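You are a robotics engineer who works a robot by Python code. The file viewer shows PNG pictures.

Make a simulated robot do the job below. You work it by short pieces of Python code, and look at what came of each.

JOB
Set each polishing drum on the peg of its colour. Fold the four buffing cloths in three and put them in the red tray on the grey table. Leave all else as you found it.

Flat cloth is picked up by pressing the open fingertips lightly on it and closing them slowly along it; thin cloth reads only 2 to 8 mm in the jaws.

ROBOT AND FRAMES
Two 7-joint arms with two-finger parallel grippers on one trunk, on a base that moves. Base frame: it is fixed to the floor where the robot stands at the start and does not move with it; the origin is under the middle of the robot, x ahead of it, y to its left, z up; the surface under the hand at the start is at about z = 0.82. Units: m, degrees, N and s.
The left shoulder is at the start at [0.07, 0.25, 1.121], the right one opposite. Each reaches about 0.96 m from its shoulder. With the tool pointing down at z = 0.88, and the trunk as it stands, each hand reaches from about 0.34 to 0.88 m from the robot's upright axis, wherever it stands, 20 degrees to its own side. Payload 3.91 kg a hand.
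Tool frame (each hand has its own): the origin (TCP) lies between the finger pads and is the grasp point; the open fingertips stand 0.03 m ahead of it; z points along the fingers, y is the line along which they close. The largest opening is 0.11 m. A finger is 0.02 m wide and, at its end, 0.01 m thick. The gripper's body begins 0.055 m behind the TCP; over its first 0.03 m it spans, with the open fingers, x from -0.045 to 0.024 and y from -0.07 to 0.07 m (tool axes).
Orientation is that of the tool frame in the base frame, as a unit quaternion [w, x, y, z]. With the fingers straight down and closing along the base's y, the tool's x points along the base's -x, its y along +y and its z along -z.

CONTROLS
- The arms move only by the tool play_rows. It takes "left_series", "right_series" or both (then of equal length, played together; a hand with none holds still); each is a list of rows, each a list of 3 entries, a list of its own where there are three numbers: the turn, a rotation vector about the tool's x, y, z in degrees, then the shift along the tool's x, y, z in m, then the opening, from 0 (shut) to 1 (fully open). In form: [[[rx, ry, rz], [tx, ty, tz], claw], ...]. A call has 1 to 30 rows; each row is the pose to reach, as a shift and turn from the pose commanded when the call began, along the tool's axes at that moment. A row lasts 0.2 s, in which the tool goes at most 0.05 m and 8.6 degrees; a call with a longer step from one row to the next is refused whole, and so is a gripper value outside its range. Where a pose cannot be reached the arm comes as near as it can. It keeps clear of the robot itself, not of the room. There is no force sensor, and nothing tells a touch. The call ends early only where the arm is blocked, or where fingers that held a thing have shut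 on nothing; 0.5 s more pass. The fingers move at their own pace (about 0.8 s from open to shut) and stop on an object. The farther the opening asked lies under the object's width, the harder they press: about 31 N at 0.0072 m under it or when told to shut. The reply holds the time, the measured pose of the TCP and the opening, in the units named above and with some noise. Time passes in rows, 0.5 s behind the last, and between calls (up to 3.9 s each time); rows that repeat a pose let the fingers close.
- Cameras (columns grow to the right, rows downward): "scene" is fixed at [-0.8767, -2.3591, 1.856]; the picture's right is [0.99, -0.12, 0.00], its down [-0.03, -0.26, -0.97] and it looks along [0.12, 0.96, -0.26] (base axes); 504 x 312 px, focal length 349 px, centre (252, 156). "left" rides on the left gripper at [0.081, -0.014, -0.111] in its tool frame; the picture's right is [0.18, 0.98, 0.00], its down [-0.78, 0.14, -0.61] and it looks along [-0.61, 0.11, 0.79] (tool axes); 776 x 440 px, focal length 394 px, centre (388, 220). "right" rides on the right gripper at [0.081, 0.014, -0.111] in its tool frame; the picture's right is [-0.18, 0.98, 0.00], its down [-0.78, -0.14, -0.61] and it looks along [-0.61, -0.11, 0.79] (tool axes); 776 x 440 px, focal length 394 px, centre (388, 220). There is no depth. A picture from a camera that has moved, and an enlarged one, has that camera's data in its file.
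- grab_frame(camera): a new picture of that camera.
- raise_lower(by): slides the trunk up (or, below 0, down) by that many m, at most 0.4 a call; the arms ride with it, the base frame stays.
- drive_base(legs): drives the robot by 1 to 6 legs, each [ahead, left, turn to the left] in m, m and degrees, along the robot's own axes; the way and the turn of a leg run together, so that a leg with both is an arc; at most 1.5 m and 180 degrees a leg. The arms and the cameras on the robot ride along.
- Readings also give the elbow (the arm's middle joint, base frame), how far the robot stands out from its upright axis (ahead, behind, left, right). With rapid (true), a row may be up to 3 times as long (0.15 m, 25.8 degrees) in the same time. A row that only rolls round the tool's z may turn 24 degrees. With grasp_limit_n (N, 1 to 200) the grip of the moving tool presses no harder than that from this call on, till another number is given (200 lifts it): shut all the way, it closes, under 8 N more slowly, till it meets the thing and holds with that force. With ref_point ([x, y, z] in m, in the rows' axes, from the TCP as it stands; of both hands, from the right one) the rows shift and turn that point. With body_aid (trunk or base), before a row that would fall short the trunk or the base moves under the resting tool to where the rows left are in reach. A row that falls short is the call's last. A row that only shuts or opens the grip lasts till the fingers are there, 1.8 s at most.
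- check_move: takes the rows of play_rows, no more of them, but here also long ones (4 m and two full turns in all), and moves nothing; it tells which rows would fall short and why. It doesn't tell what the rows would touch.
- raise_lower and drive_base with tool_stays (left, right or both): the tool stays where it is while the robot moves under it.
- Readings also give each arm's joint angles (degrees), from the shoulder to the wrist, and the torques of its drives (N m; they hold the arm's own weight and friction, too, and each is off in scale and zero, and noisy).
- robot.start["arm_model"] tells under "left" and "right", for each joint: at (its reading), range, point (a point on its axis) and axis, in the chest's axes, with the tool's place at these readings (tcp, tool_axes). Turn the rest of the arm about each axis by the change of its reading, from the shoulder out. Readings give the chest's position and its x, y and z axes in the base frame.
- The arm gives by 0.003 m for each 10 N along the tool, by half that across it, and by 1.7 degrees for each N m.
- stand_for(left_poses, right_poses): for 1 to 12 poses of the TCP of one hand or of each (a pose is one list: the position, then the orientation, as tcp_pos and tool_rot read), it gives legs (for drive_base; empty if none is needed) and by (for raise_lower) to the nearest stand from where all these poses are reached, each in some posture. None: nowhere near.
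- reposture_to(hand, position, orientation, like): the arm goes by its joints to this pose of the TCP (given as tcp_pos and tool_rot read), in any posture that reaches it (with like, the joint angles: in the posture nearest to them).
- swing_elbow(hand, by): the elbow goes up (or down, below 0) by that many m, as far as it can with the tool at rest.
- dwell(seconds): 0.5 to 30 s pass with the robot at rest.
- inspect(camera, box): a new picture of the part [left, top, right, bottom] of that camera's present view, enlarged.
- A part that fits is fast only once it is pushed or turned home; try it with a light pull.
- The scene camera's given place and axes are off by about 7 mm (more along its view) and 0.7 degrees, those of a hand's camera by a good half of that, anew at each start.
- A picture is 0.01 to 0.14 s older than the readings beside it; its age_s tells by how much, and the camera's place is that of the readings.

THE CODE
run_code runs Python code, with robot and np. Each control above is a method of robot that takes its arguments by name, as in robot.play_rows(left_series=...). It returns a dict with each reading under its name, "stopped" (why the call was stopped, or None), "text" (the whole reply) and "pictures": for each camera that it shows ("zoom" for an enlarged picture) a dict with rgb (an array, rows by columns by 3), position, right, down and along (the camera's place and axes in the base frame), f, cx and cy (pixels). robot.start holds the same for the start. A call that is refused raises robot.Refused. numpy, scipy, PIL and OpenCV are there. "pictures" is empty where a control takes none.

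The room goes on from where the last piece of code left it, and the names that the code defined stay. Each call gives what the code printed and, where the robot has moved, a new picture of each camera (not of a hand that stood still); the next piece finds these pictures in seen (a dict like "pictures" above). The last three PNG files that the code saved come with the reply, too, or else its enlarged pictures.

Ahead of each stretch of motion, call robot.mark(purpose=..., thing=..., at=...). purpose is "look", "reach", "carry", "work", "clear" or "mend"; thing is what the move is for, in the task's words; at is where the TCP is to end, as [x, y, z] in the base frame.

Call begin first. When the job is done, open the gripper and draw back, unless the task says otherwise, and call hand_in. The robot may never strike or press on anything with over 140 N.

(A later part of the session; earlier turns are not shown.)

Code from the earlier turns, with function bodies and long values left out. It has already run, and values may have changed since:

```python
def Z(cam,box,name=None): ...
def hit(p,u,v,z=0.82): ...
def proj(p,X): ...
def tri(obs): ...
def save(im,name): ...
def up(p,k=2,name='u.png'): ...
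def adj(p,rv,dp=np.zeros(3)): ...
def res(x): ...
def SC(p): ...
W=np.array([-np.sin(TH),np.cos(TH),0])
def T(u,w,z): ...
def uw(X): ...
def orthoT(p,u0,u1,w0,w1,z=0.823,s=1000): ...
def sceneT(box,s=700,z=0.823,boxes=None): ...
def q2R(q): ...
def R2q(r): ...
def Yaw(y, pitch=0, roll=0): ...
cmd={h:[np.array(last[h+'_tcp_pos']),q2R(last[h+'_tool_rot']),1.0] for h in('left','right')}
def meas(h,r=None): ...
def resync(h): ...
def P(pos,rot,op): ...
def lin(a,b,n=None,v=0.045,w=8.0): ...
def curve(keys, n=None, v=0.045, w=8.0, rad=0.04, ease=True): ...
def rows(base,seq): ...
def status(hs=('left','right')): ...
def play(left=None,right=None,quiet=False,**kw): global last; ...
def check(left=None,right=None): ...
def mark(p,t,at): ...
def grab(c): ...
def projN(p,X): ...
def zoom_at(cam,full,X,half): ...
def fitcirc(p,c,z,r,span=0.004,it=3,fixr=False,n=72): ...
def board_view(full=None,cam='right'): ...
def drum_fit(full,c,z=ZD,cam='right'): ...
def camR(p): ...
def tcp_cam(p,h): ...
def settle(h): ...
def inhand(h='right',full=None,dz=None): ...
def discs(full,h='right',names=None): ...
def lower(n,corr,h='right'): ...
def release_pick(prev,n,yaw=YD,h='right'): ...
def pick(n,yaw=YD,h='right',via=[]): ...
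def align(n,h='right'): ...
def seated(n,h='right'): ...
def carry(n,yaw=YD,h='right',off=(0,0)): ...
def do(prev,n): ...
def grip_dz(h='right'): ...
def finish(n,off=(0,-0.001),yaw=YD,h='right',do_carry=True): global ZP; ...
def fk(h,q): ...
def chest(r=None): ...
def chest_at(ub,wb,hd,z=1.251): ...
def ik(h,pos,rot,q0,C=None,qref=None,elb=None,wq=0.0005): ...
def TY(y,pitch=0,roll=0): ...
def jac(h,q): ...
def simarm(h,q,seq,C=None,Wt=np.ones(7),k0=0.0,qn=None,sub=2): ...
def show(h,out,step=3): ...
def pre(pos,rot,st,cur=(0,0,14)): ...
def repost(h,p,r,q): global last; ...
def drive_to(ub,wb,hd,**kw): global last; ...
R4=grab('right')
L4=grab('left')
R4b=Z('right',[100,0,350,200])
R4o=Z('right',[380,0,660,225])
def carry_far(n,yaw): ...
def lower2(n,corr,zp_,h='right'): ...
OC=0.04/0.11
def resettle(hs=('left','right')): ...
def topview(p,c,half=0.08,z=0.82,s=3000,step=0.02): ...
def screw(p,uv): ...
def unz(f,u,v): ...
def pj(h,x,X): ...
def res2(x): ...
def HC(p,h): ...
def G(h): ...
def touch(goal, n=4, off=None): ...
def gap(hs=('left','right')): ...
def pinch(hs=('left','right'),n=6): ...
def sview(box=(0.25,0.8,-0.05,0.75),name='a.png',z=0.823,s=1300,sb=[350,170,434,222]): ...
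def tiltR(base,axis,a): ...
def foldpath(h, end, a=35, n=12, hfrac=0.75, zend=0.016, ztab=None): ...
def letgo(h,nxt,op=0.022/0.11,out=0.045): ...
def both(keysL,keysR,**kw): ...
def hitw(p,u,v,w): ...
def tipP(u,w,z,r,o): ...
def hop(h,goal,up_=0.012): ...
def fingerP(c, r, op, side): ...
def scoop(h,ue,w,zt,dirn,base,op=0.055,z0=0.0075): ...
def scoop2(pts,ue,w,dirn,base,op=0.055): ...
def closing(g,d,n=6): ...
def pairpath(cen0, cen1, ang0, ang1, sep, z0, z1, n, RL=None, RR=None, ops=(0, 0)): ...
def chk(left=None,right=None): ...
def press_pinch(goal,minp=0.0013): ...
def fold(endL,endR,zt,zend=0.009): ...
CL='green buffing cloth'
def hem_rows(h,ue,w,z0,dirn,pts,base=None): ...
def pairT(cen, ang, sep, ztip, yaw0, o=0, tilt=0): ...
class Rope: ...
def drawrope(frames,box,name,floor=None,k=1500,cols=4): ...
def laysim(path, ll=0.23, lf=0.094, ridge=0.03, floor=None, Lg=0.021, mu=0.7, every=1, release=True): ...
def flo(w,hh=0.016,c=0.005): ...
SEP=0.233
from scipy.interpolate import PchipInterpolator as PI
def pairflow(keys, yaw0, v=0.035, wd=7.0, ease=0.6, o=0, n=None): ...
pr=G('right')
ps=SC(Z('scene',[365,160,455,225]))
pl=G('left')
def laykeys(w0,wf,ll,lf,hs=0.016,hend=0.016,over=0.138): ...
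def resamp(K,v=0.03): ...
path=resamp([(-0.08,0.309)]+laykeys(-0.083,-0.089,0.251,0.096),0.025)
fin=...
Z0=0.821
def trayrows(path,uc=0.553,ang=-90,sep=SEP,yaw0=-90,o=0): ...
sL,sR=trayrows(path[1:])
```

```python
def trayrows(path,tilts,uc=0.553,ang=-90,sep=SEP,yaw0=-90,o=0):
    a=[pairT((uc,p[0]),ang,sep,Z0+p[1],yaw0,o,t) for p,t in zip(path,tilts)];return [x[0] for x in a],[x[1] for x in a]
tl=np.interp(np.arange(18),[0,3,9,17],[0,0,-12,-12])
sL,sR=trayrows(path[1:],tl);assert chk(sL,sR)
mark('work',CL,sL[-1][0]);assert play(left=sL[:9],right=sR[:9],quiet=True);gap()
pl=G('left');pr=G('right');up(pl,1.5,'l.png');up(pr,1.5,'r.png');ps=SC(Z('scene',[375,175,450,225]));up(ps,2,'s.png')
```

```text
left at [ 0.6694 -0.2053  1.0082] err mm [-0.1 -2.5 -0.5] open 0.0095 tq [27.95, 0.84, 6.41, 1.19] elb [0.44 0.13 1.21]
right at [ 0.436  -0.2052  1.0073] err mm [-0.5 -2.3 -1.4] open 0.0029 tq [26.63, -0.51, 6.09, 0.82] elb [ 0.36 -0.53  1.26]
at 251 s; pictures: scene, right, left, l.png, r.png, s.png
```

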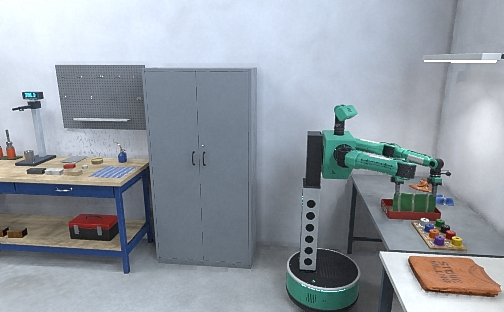

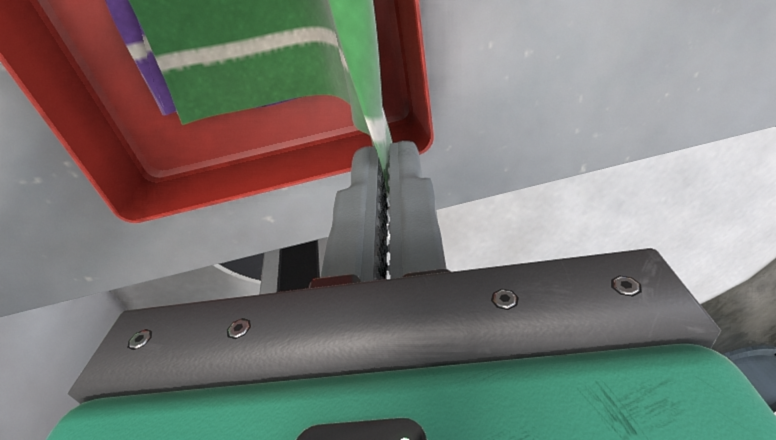

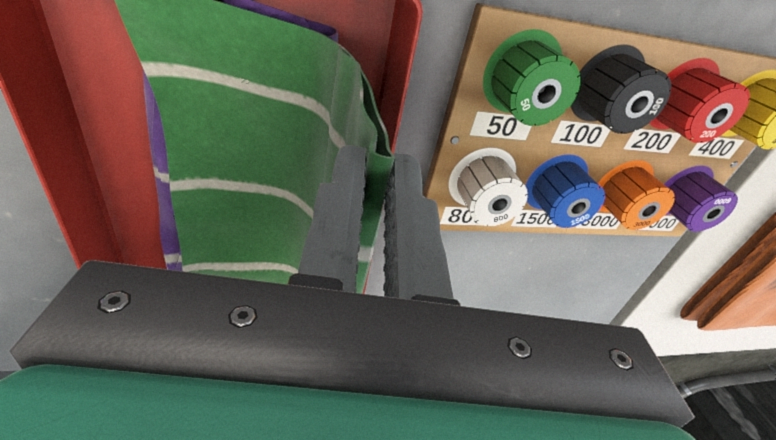

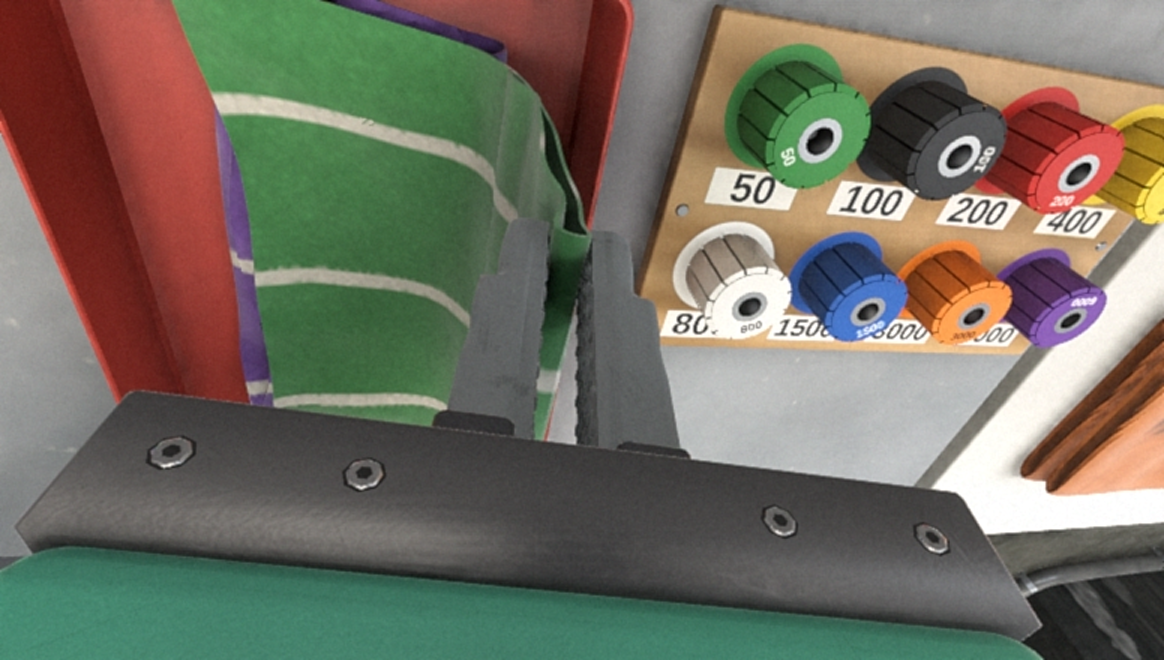

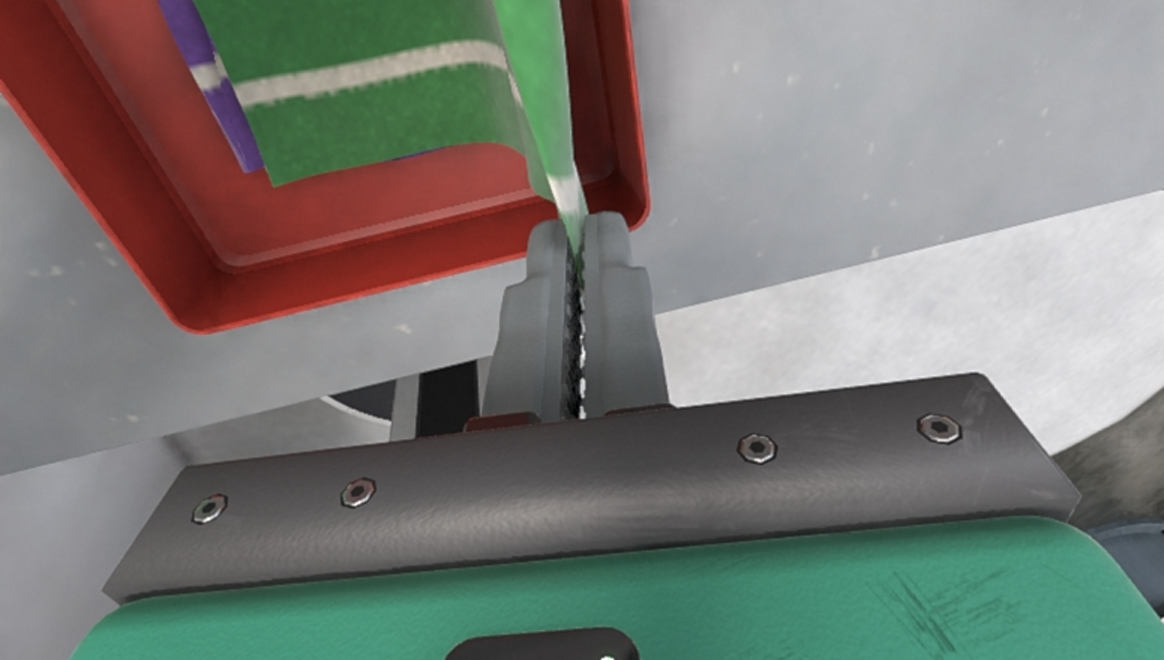

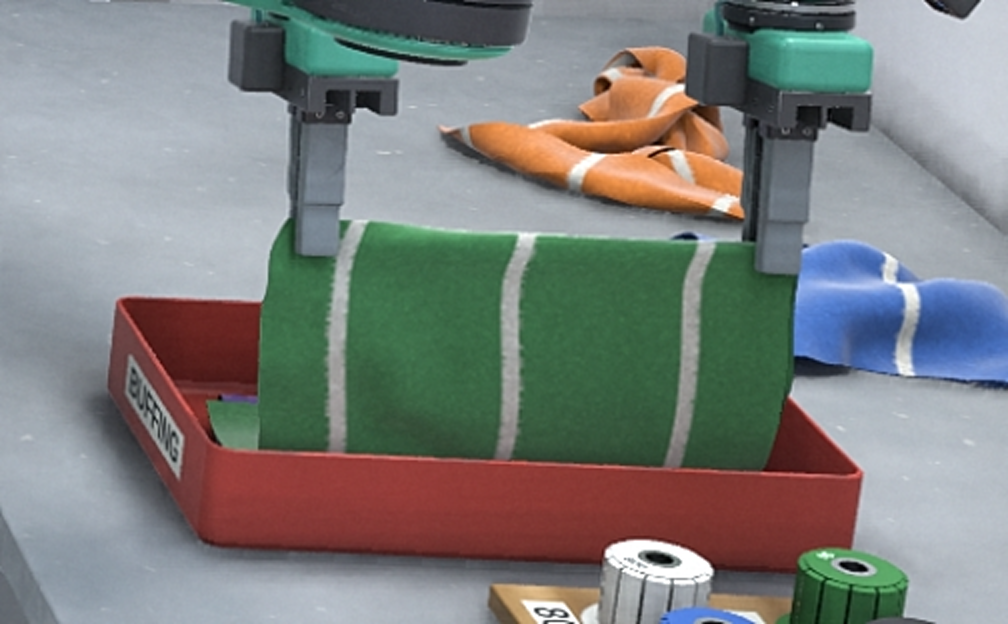

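```python
for p_,pts in((pl,[(175,0),(215,100),(255,270),(272,400)]),(pr,[(275,185),(238,97),(198,0)])):
    for a,b in pts: print(np.round(uw(hit(p_,a/1.5,b/1.5,0.838)),3))
```

```text
[ 0.685 -0.078  0.838]
[ 0.649 -0.085  0.838]
[ 0.564 -0.089  0.838]
[ 0.471 -0.086  0.838]
[ 0.428 -0.085  0.838]
[ 0.468 -0.089  0.838]
[ 0.504 -0.093  0.838]
at 251 s; pictures: none, as the robot has not moved
```

```python
p2=path[10:].copy();p2[:,0]-=np.linspace(0.002,0.004,len(p2))
sL,sR=trayrows(p2,tl[9:]);assert chk(sL,sR)
assert play(left=sL,right=sR,quiet=True);gap()
pl=G('left');pr=G('right');up(pl,1.5,'l.png');up(pr,1.5,'r.png');ps=SC(Z('scene',[375,175,450,225]));up(ps,2,'s.png')
```

```text
left at [ 0.6686 -0.0884  0.8654] err mm [-0.9 -1.6 -0.9] open 0.0094 tq [28.86, -0.5, 7.81, 2.23] elb [0.44 0.24 1.12]
right at [ 0.4358 -0.0887  0.8659] err mm [-0.7 -2.  -0.4] open 0.0029 tq [28.51, -0.45, 6.09, 3.26] elb [ 0.43 -0.4   1.17]
at 253 s; pictures: scene, right, left, l.png, r.png, s.png
```

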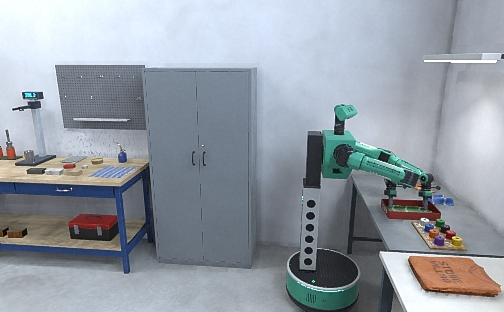

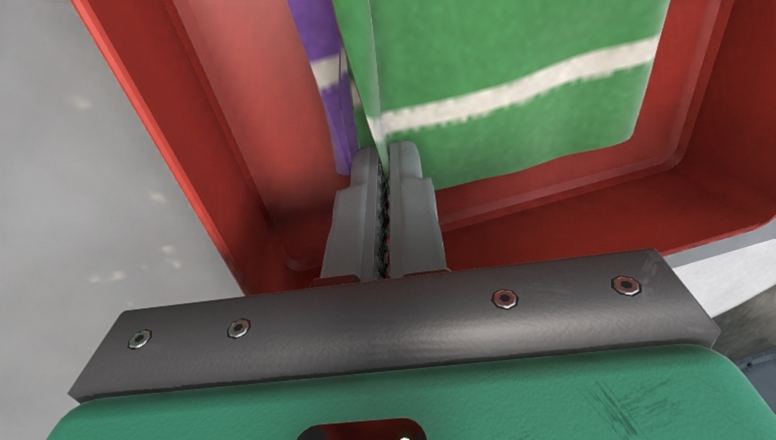

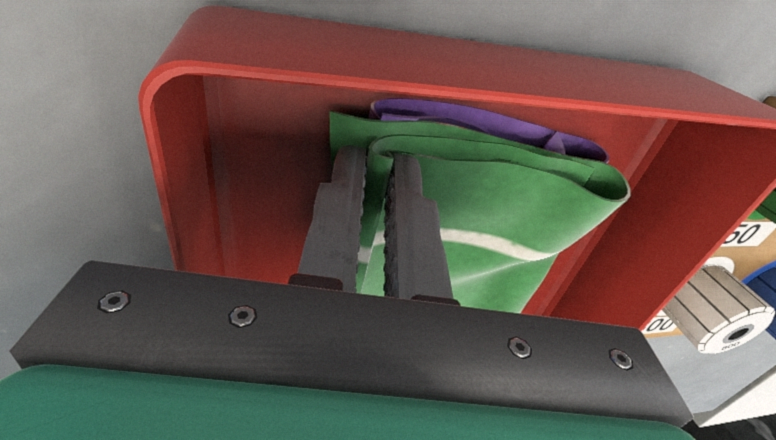

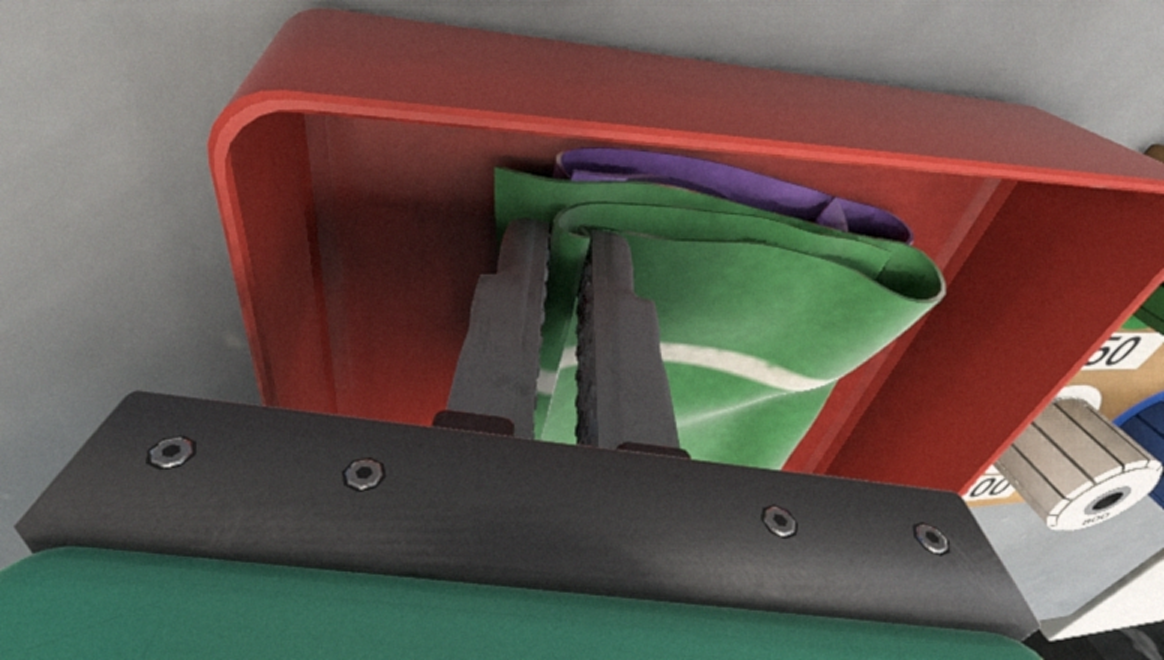

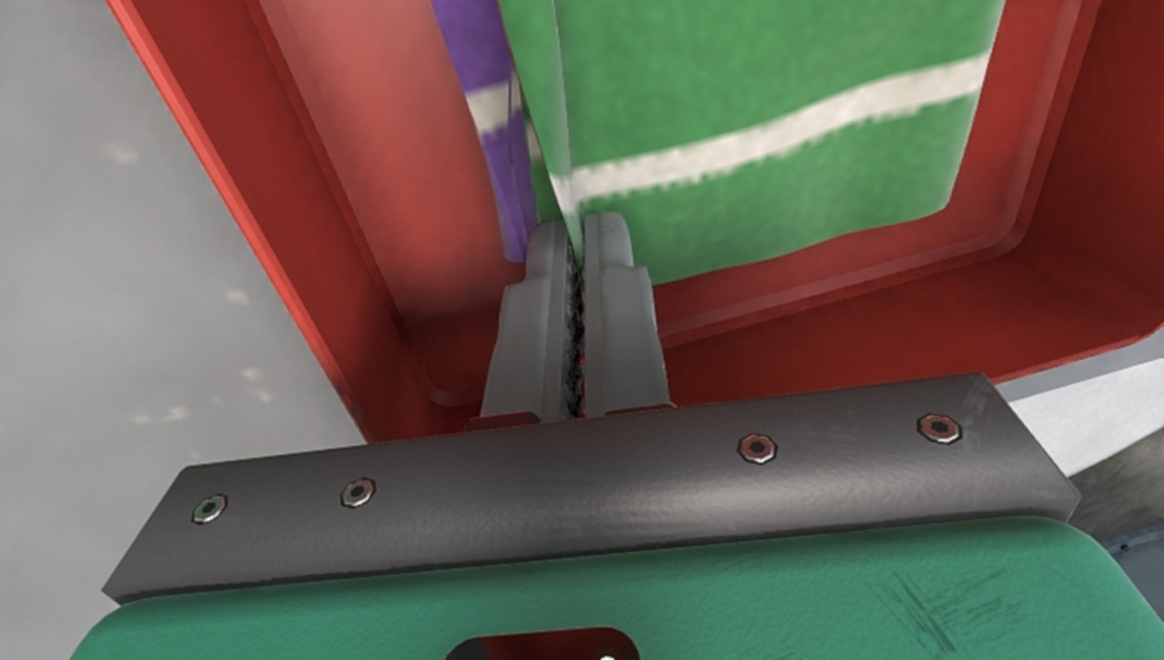

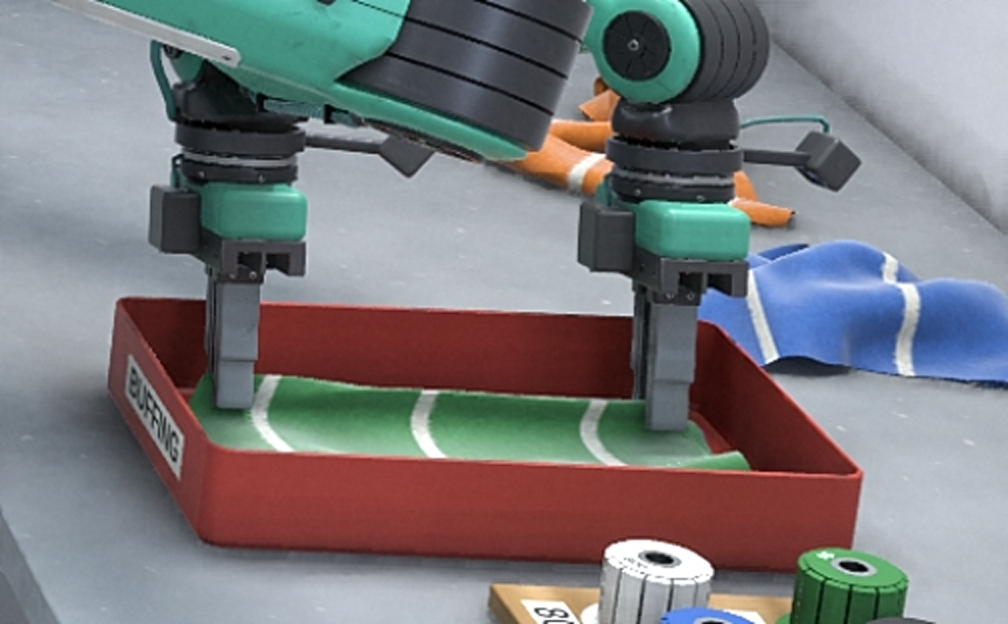

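```python
for n in ['R4','R4b','R4o','L4','L4o','L5']: print(n,globals()[n]['rgb'].shape,np.round(uw(globals()[n]['position']),3))
up(R4b,1.5,'a.png');up(R4o,1.5,'b.png');up(R4,1.5,'c.png')
```

```text
R4 (440, 776, 3) [0.685 0.239 1.181]
R4b (440, 776, 3) [0.685 0.239 1.181]
R4o (440, 776, 3) [0.685 0.239 1.181]
L4 (440, 776, 3) [0.594 0.521 1.16 ]
L4o (440, 776, 3) [0.594 0.521 1.16 ]
L5 (440, 776, 3) [0.595 0.52  1.16 ]
at 253 s; pictures: a.png, b.png, c.png
```

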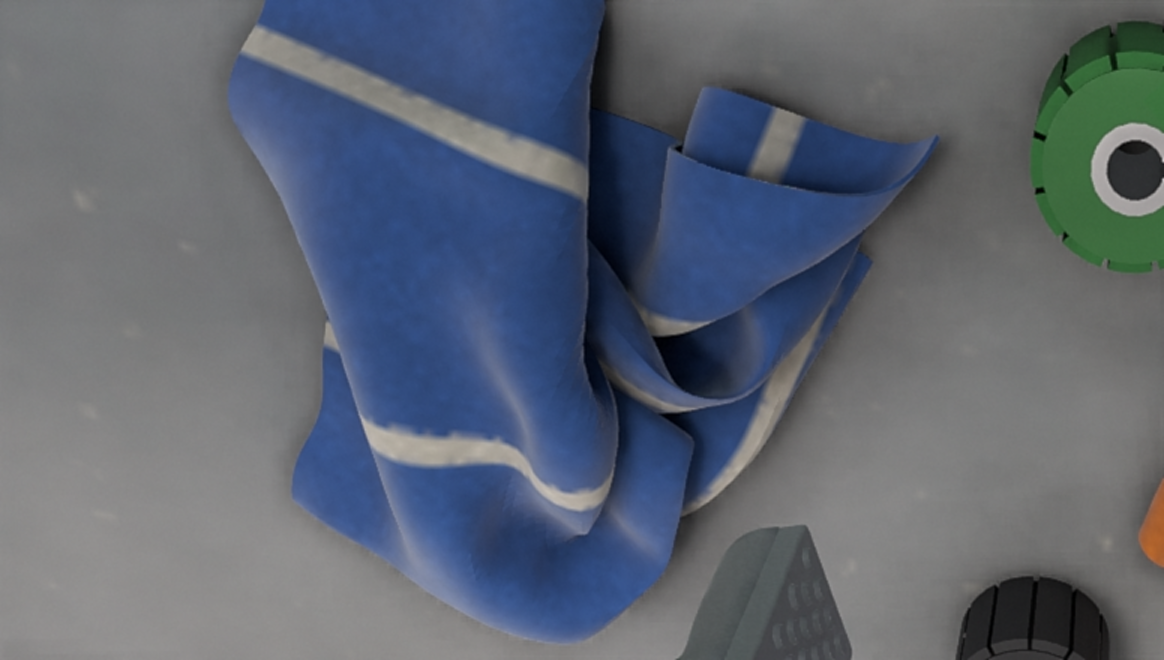

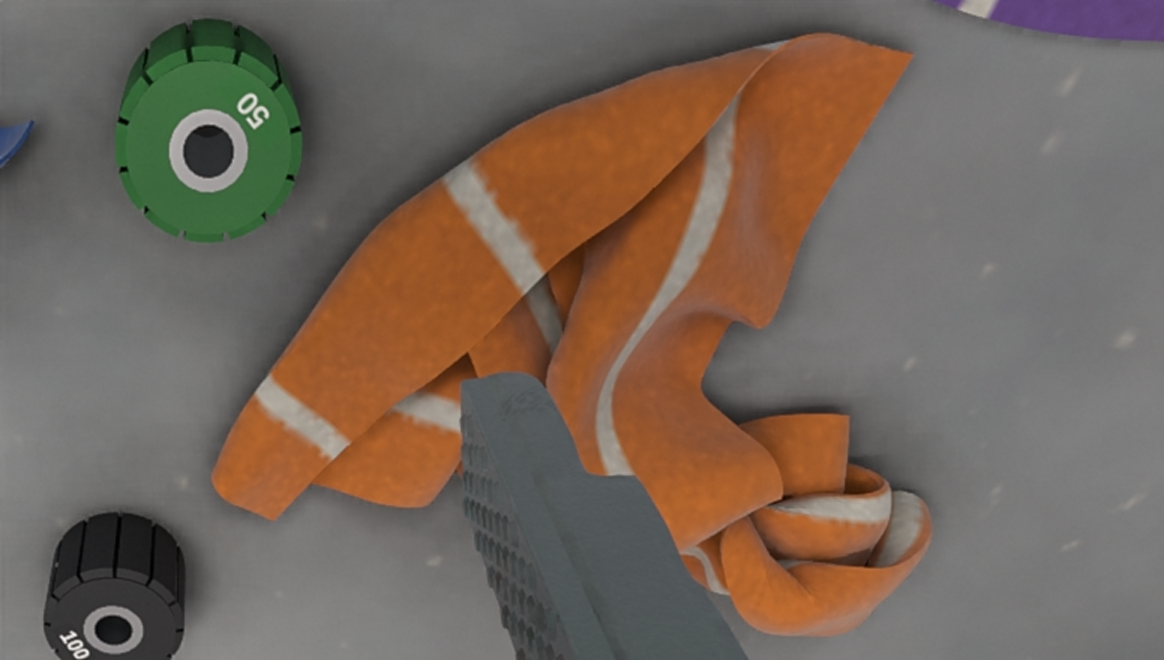

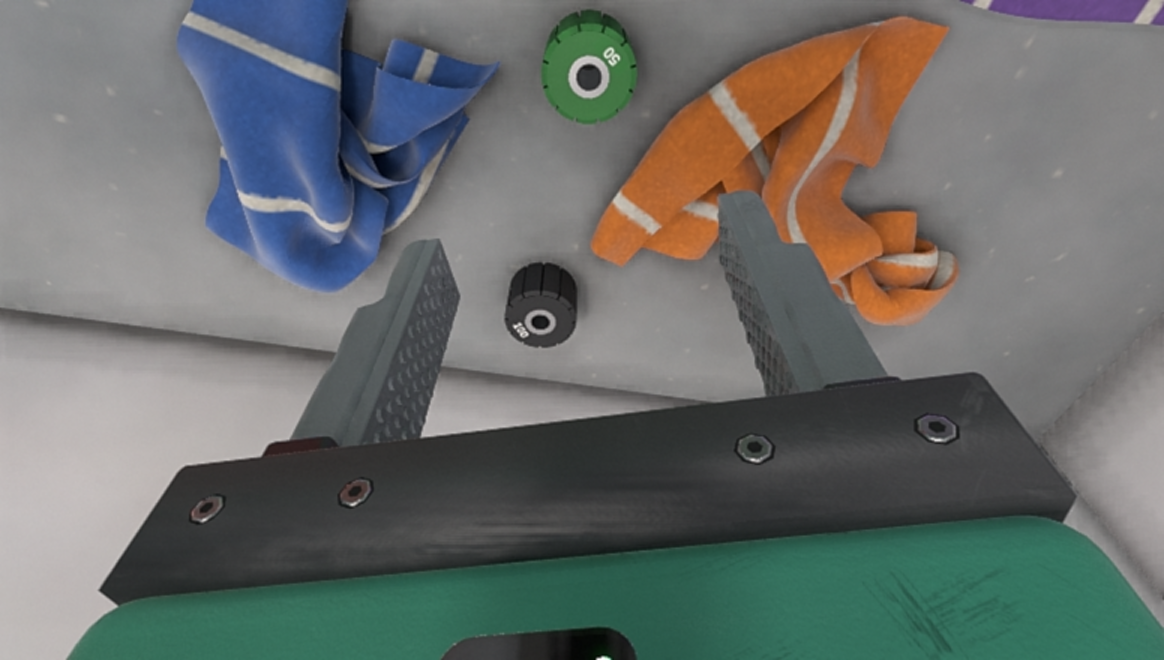

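```python
rel={}
for h,dw in(('left',0.016),('right',0.014)):
    a=cmd[h];o=0.036/0.11
    s=[P(a[0]+dw*W*t,a[1],o*t) for t in(0.35,0.7,1)]
    up1=P(s[-1][0]+a[1].apply([0,0,-0.05]),a[1],o)
    end=P(T(0.64,0.02,1.02),TY(-150),o) if h=='left' else P(T(0.45,-0.13,1.02),TY(-150),o)
    rel[h]=(s,[s[-1],up1,P(up1[0]+[0,0,0.04],TY(-178),o),end])
a,b=both(rel['left'][1],rel['right'][1]);sL=rel['left'][0]+a;sR=rel['right'][0]+b
assert chk(sL,sR);mark('clear',CL,sL[-1][0]);assert play(left=sL,right=sR,quiet=True);gap()
pl=G('left');pr=G('right');up(pl,1.5,'l.png');up(pr,1.5,'r.png');ps=SC(Z('scene',[375,175,460,228]));up(ps,2,'s.png')
```

```text
left at [0.64   0.0208 1.0192] err mm [-0.   0.8 -0.8] open 0.0364 tq [26.71, 0.99, 9.68, 1.23] elb [0.45 0.34 1.22]
right at [ 0.449  -0.1305  1.0196] err mm [-1.  -0.5 -0.4] open 0.0358 tq [29.5, -0.33, 7.02, 0.51] elb [ 0.39 -0.49  1.25]
at 256 s; pictures: scene, right, left, l.png, r.png, s.png
```

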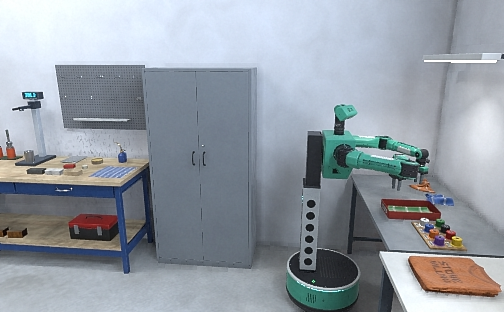

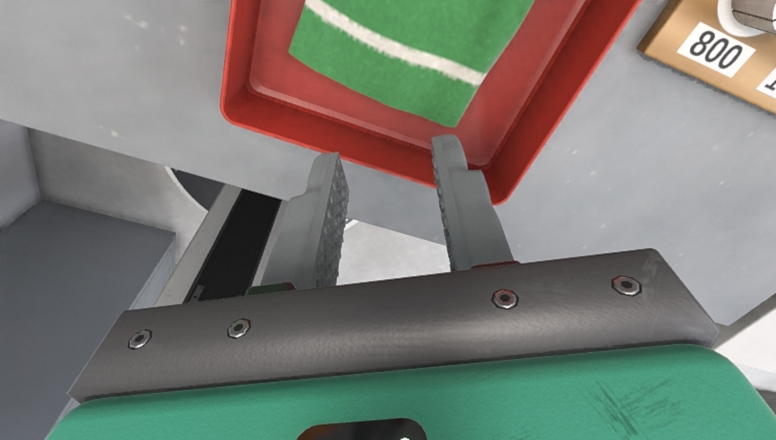

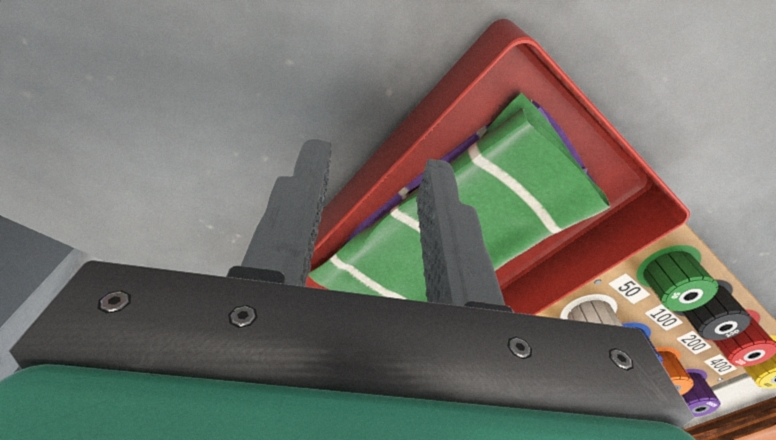

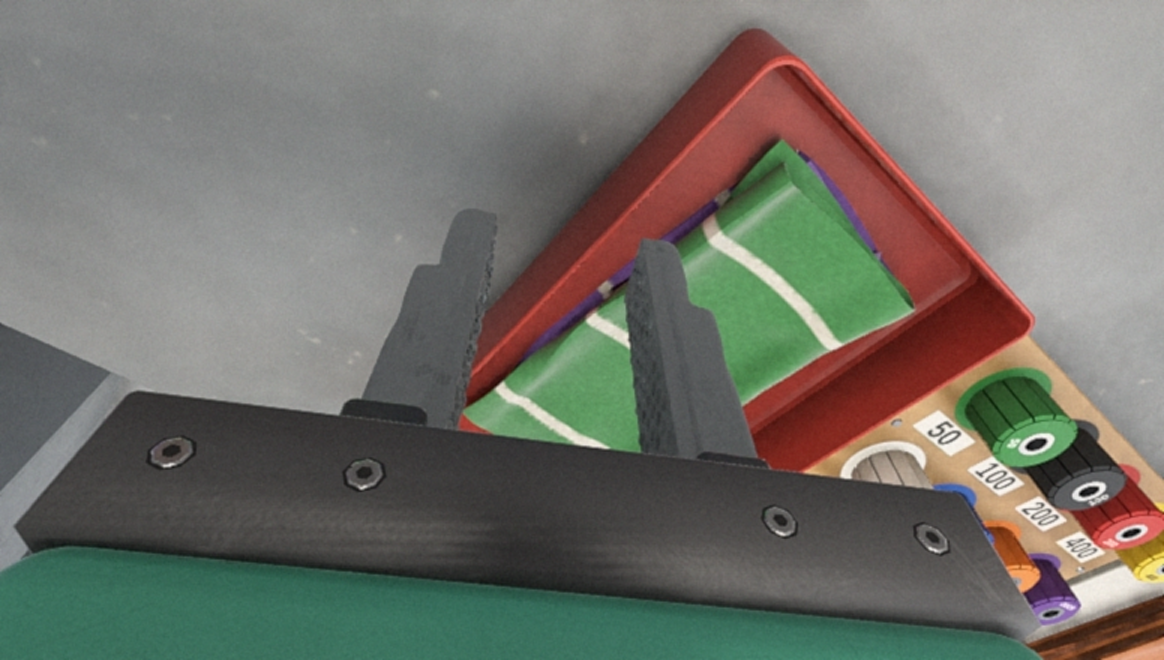

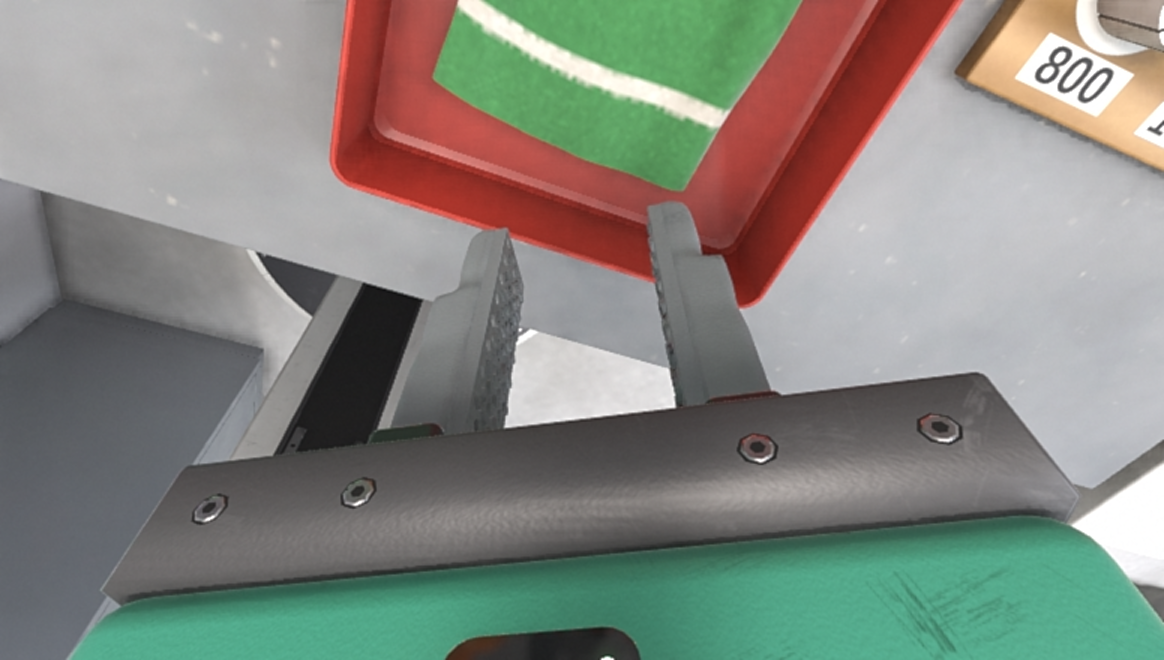

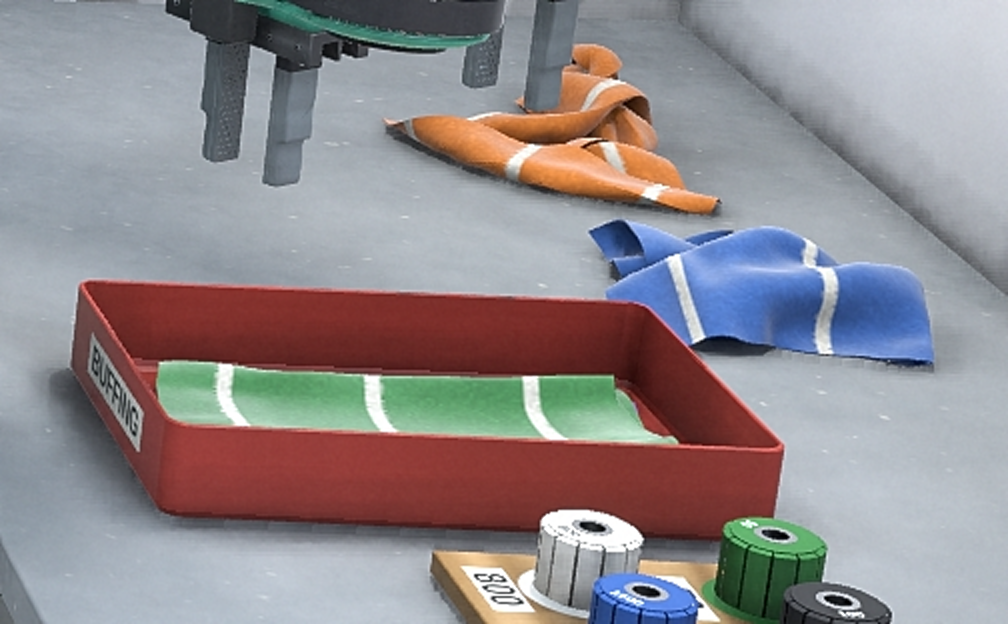

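```python
pb=SC(Z('scene',[420,188,460,208]));up(pb,2.5,'s.png')
save(topview(HC(R4,'right'),(0.85,0.11),half=0.15,z=0.83,s=3000),'a.png')
up(L4,1.5,'b.png')
```

```text
at 256 s; pictures: s.png, a.png, b.png
```

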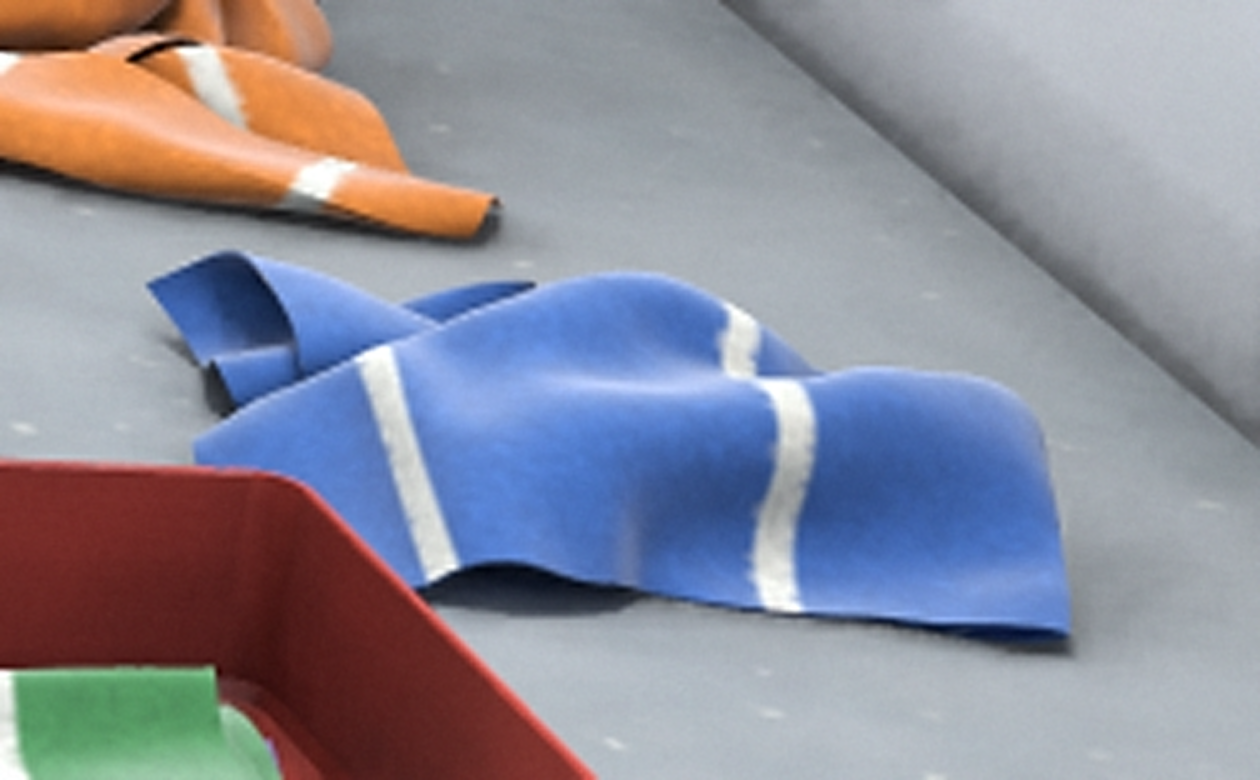

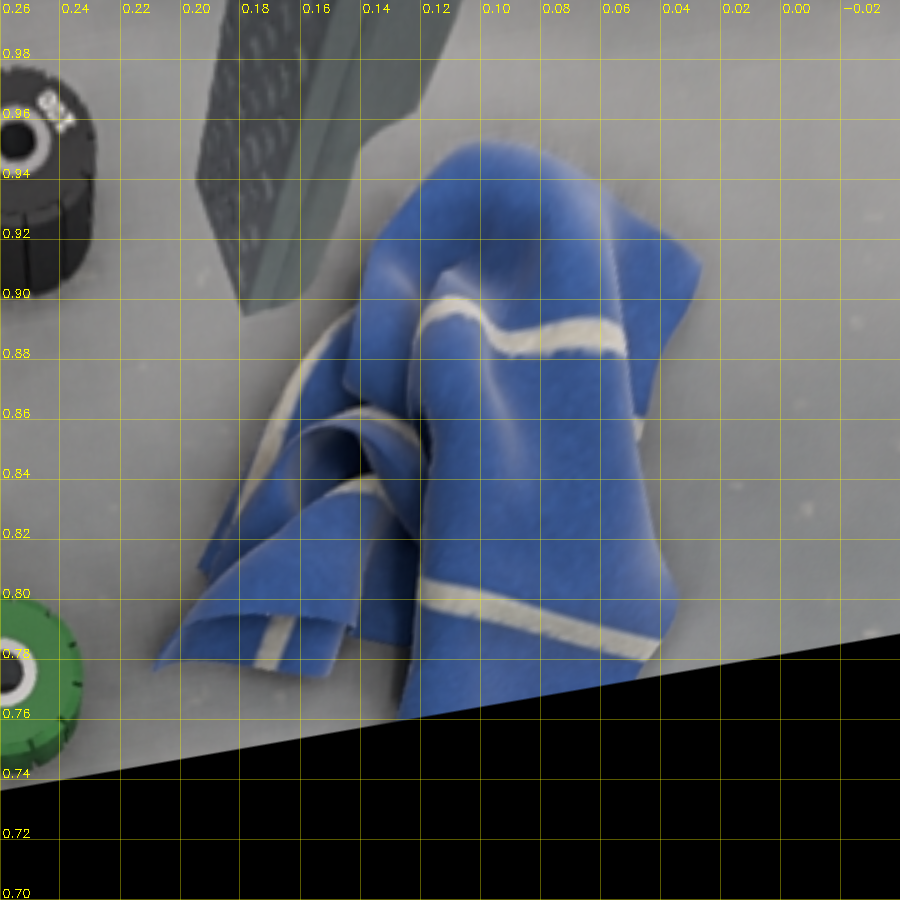

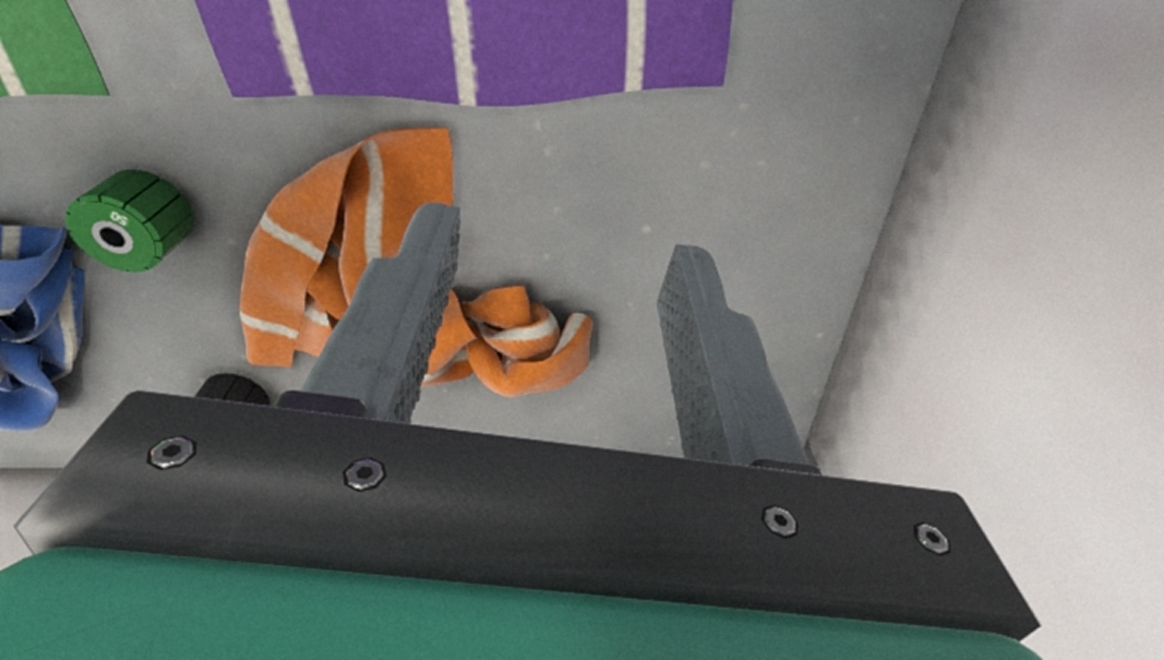

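```python
CL='blue buffing cloth'
for a,b in[(197,450),(430,583),(800,610),(1068,640),(150,287)]: print([np.round(uw(hit(pb,a/2.5,b/2.5,z)),3)[:2].tolist() for z in(0.821,0.83,0.84)])
kL=[cmd['left'],P(T(0.68,0.07,1.0),TY(-90),OC),P(T(0.735,0.085,0.94),TY(-20),OC)]
kR=[cmd['right'],P(T(0.52,-0.16,1.03),TY(-75),OC),P(T(0.6,-0.14,1.02),TY(0),OC)]
sL,sR=both(kL,kR,w=8.4);print(len(sL));print(chk(sL,sR))
```

```text
[[0.764, 0.134], [0.755, 0.111], [0.745, 0.086]]
[[0.789, 0.054], [0.78, 0.032], [0.77, 0.007]]
[[0.869, 0.047], [0.859, 0.025], [0.848, 0.0]]
[[0.924, 0.035], [0.914, 0.013], [0.902, -0.012]]
[[0.791, 0.245], [0.782, 0.221], [0.772, 0.195]]
19
True
at 256 s; pictures: scene
```

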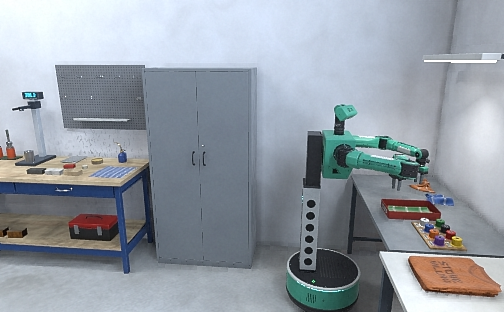

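```python
mark('reach',CL,sL[-1][0]);assert play(left=sL,right=sR,quiet=True);gap()
pp=resettle();pl=HC(pp['left'],'left');pr=HC(pp['right'],'right');up(pl,2,'l.png');up(pr,2,'r.png')
save(topview(pl,(0.82,0.10),half=0.15,z=0.825,s=3000),'a.png')
```

```text
left at [0.7346 0.0848 0.9396] err mm [-0.4 -0.2 -0.4] open 0.0394 tq [29.82, 0.63, 7.42, 1.9] elb [0.44 0.32 1.17]
right at [ 0.6    -0.1392  1.0198] err mm [-0.   0.8 -0.2] open 0.0389 tq [36.07, 0.25, 7.7, -0.08] elb [ 0.41 -0.46  1.25]
left settled err mm [-0.4 -0.1 -0.4] rot [-0.02  0.11  0.1 ]
right settled err mm [ 0.2  0.8 -0.2] rot [ 0.18  0.08 -0.14]
at 260 s; pictures: scene, right, left, l.png, r.png, a.png
```

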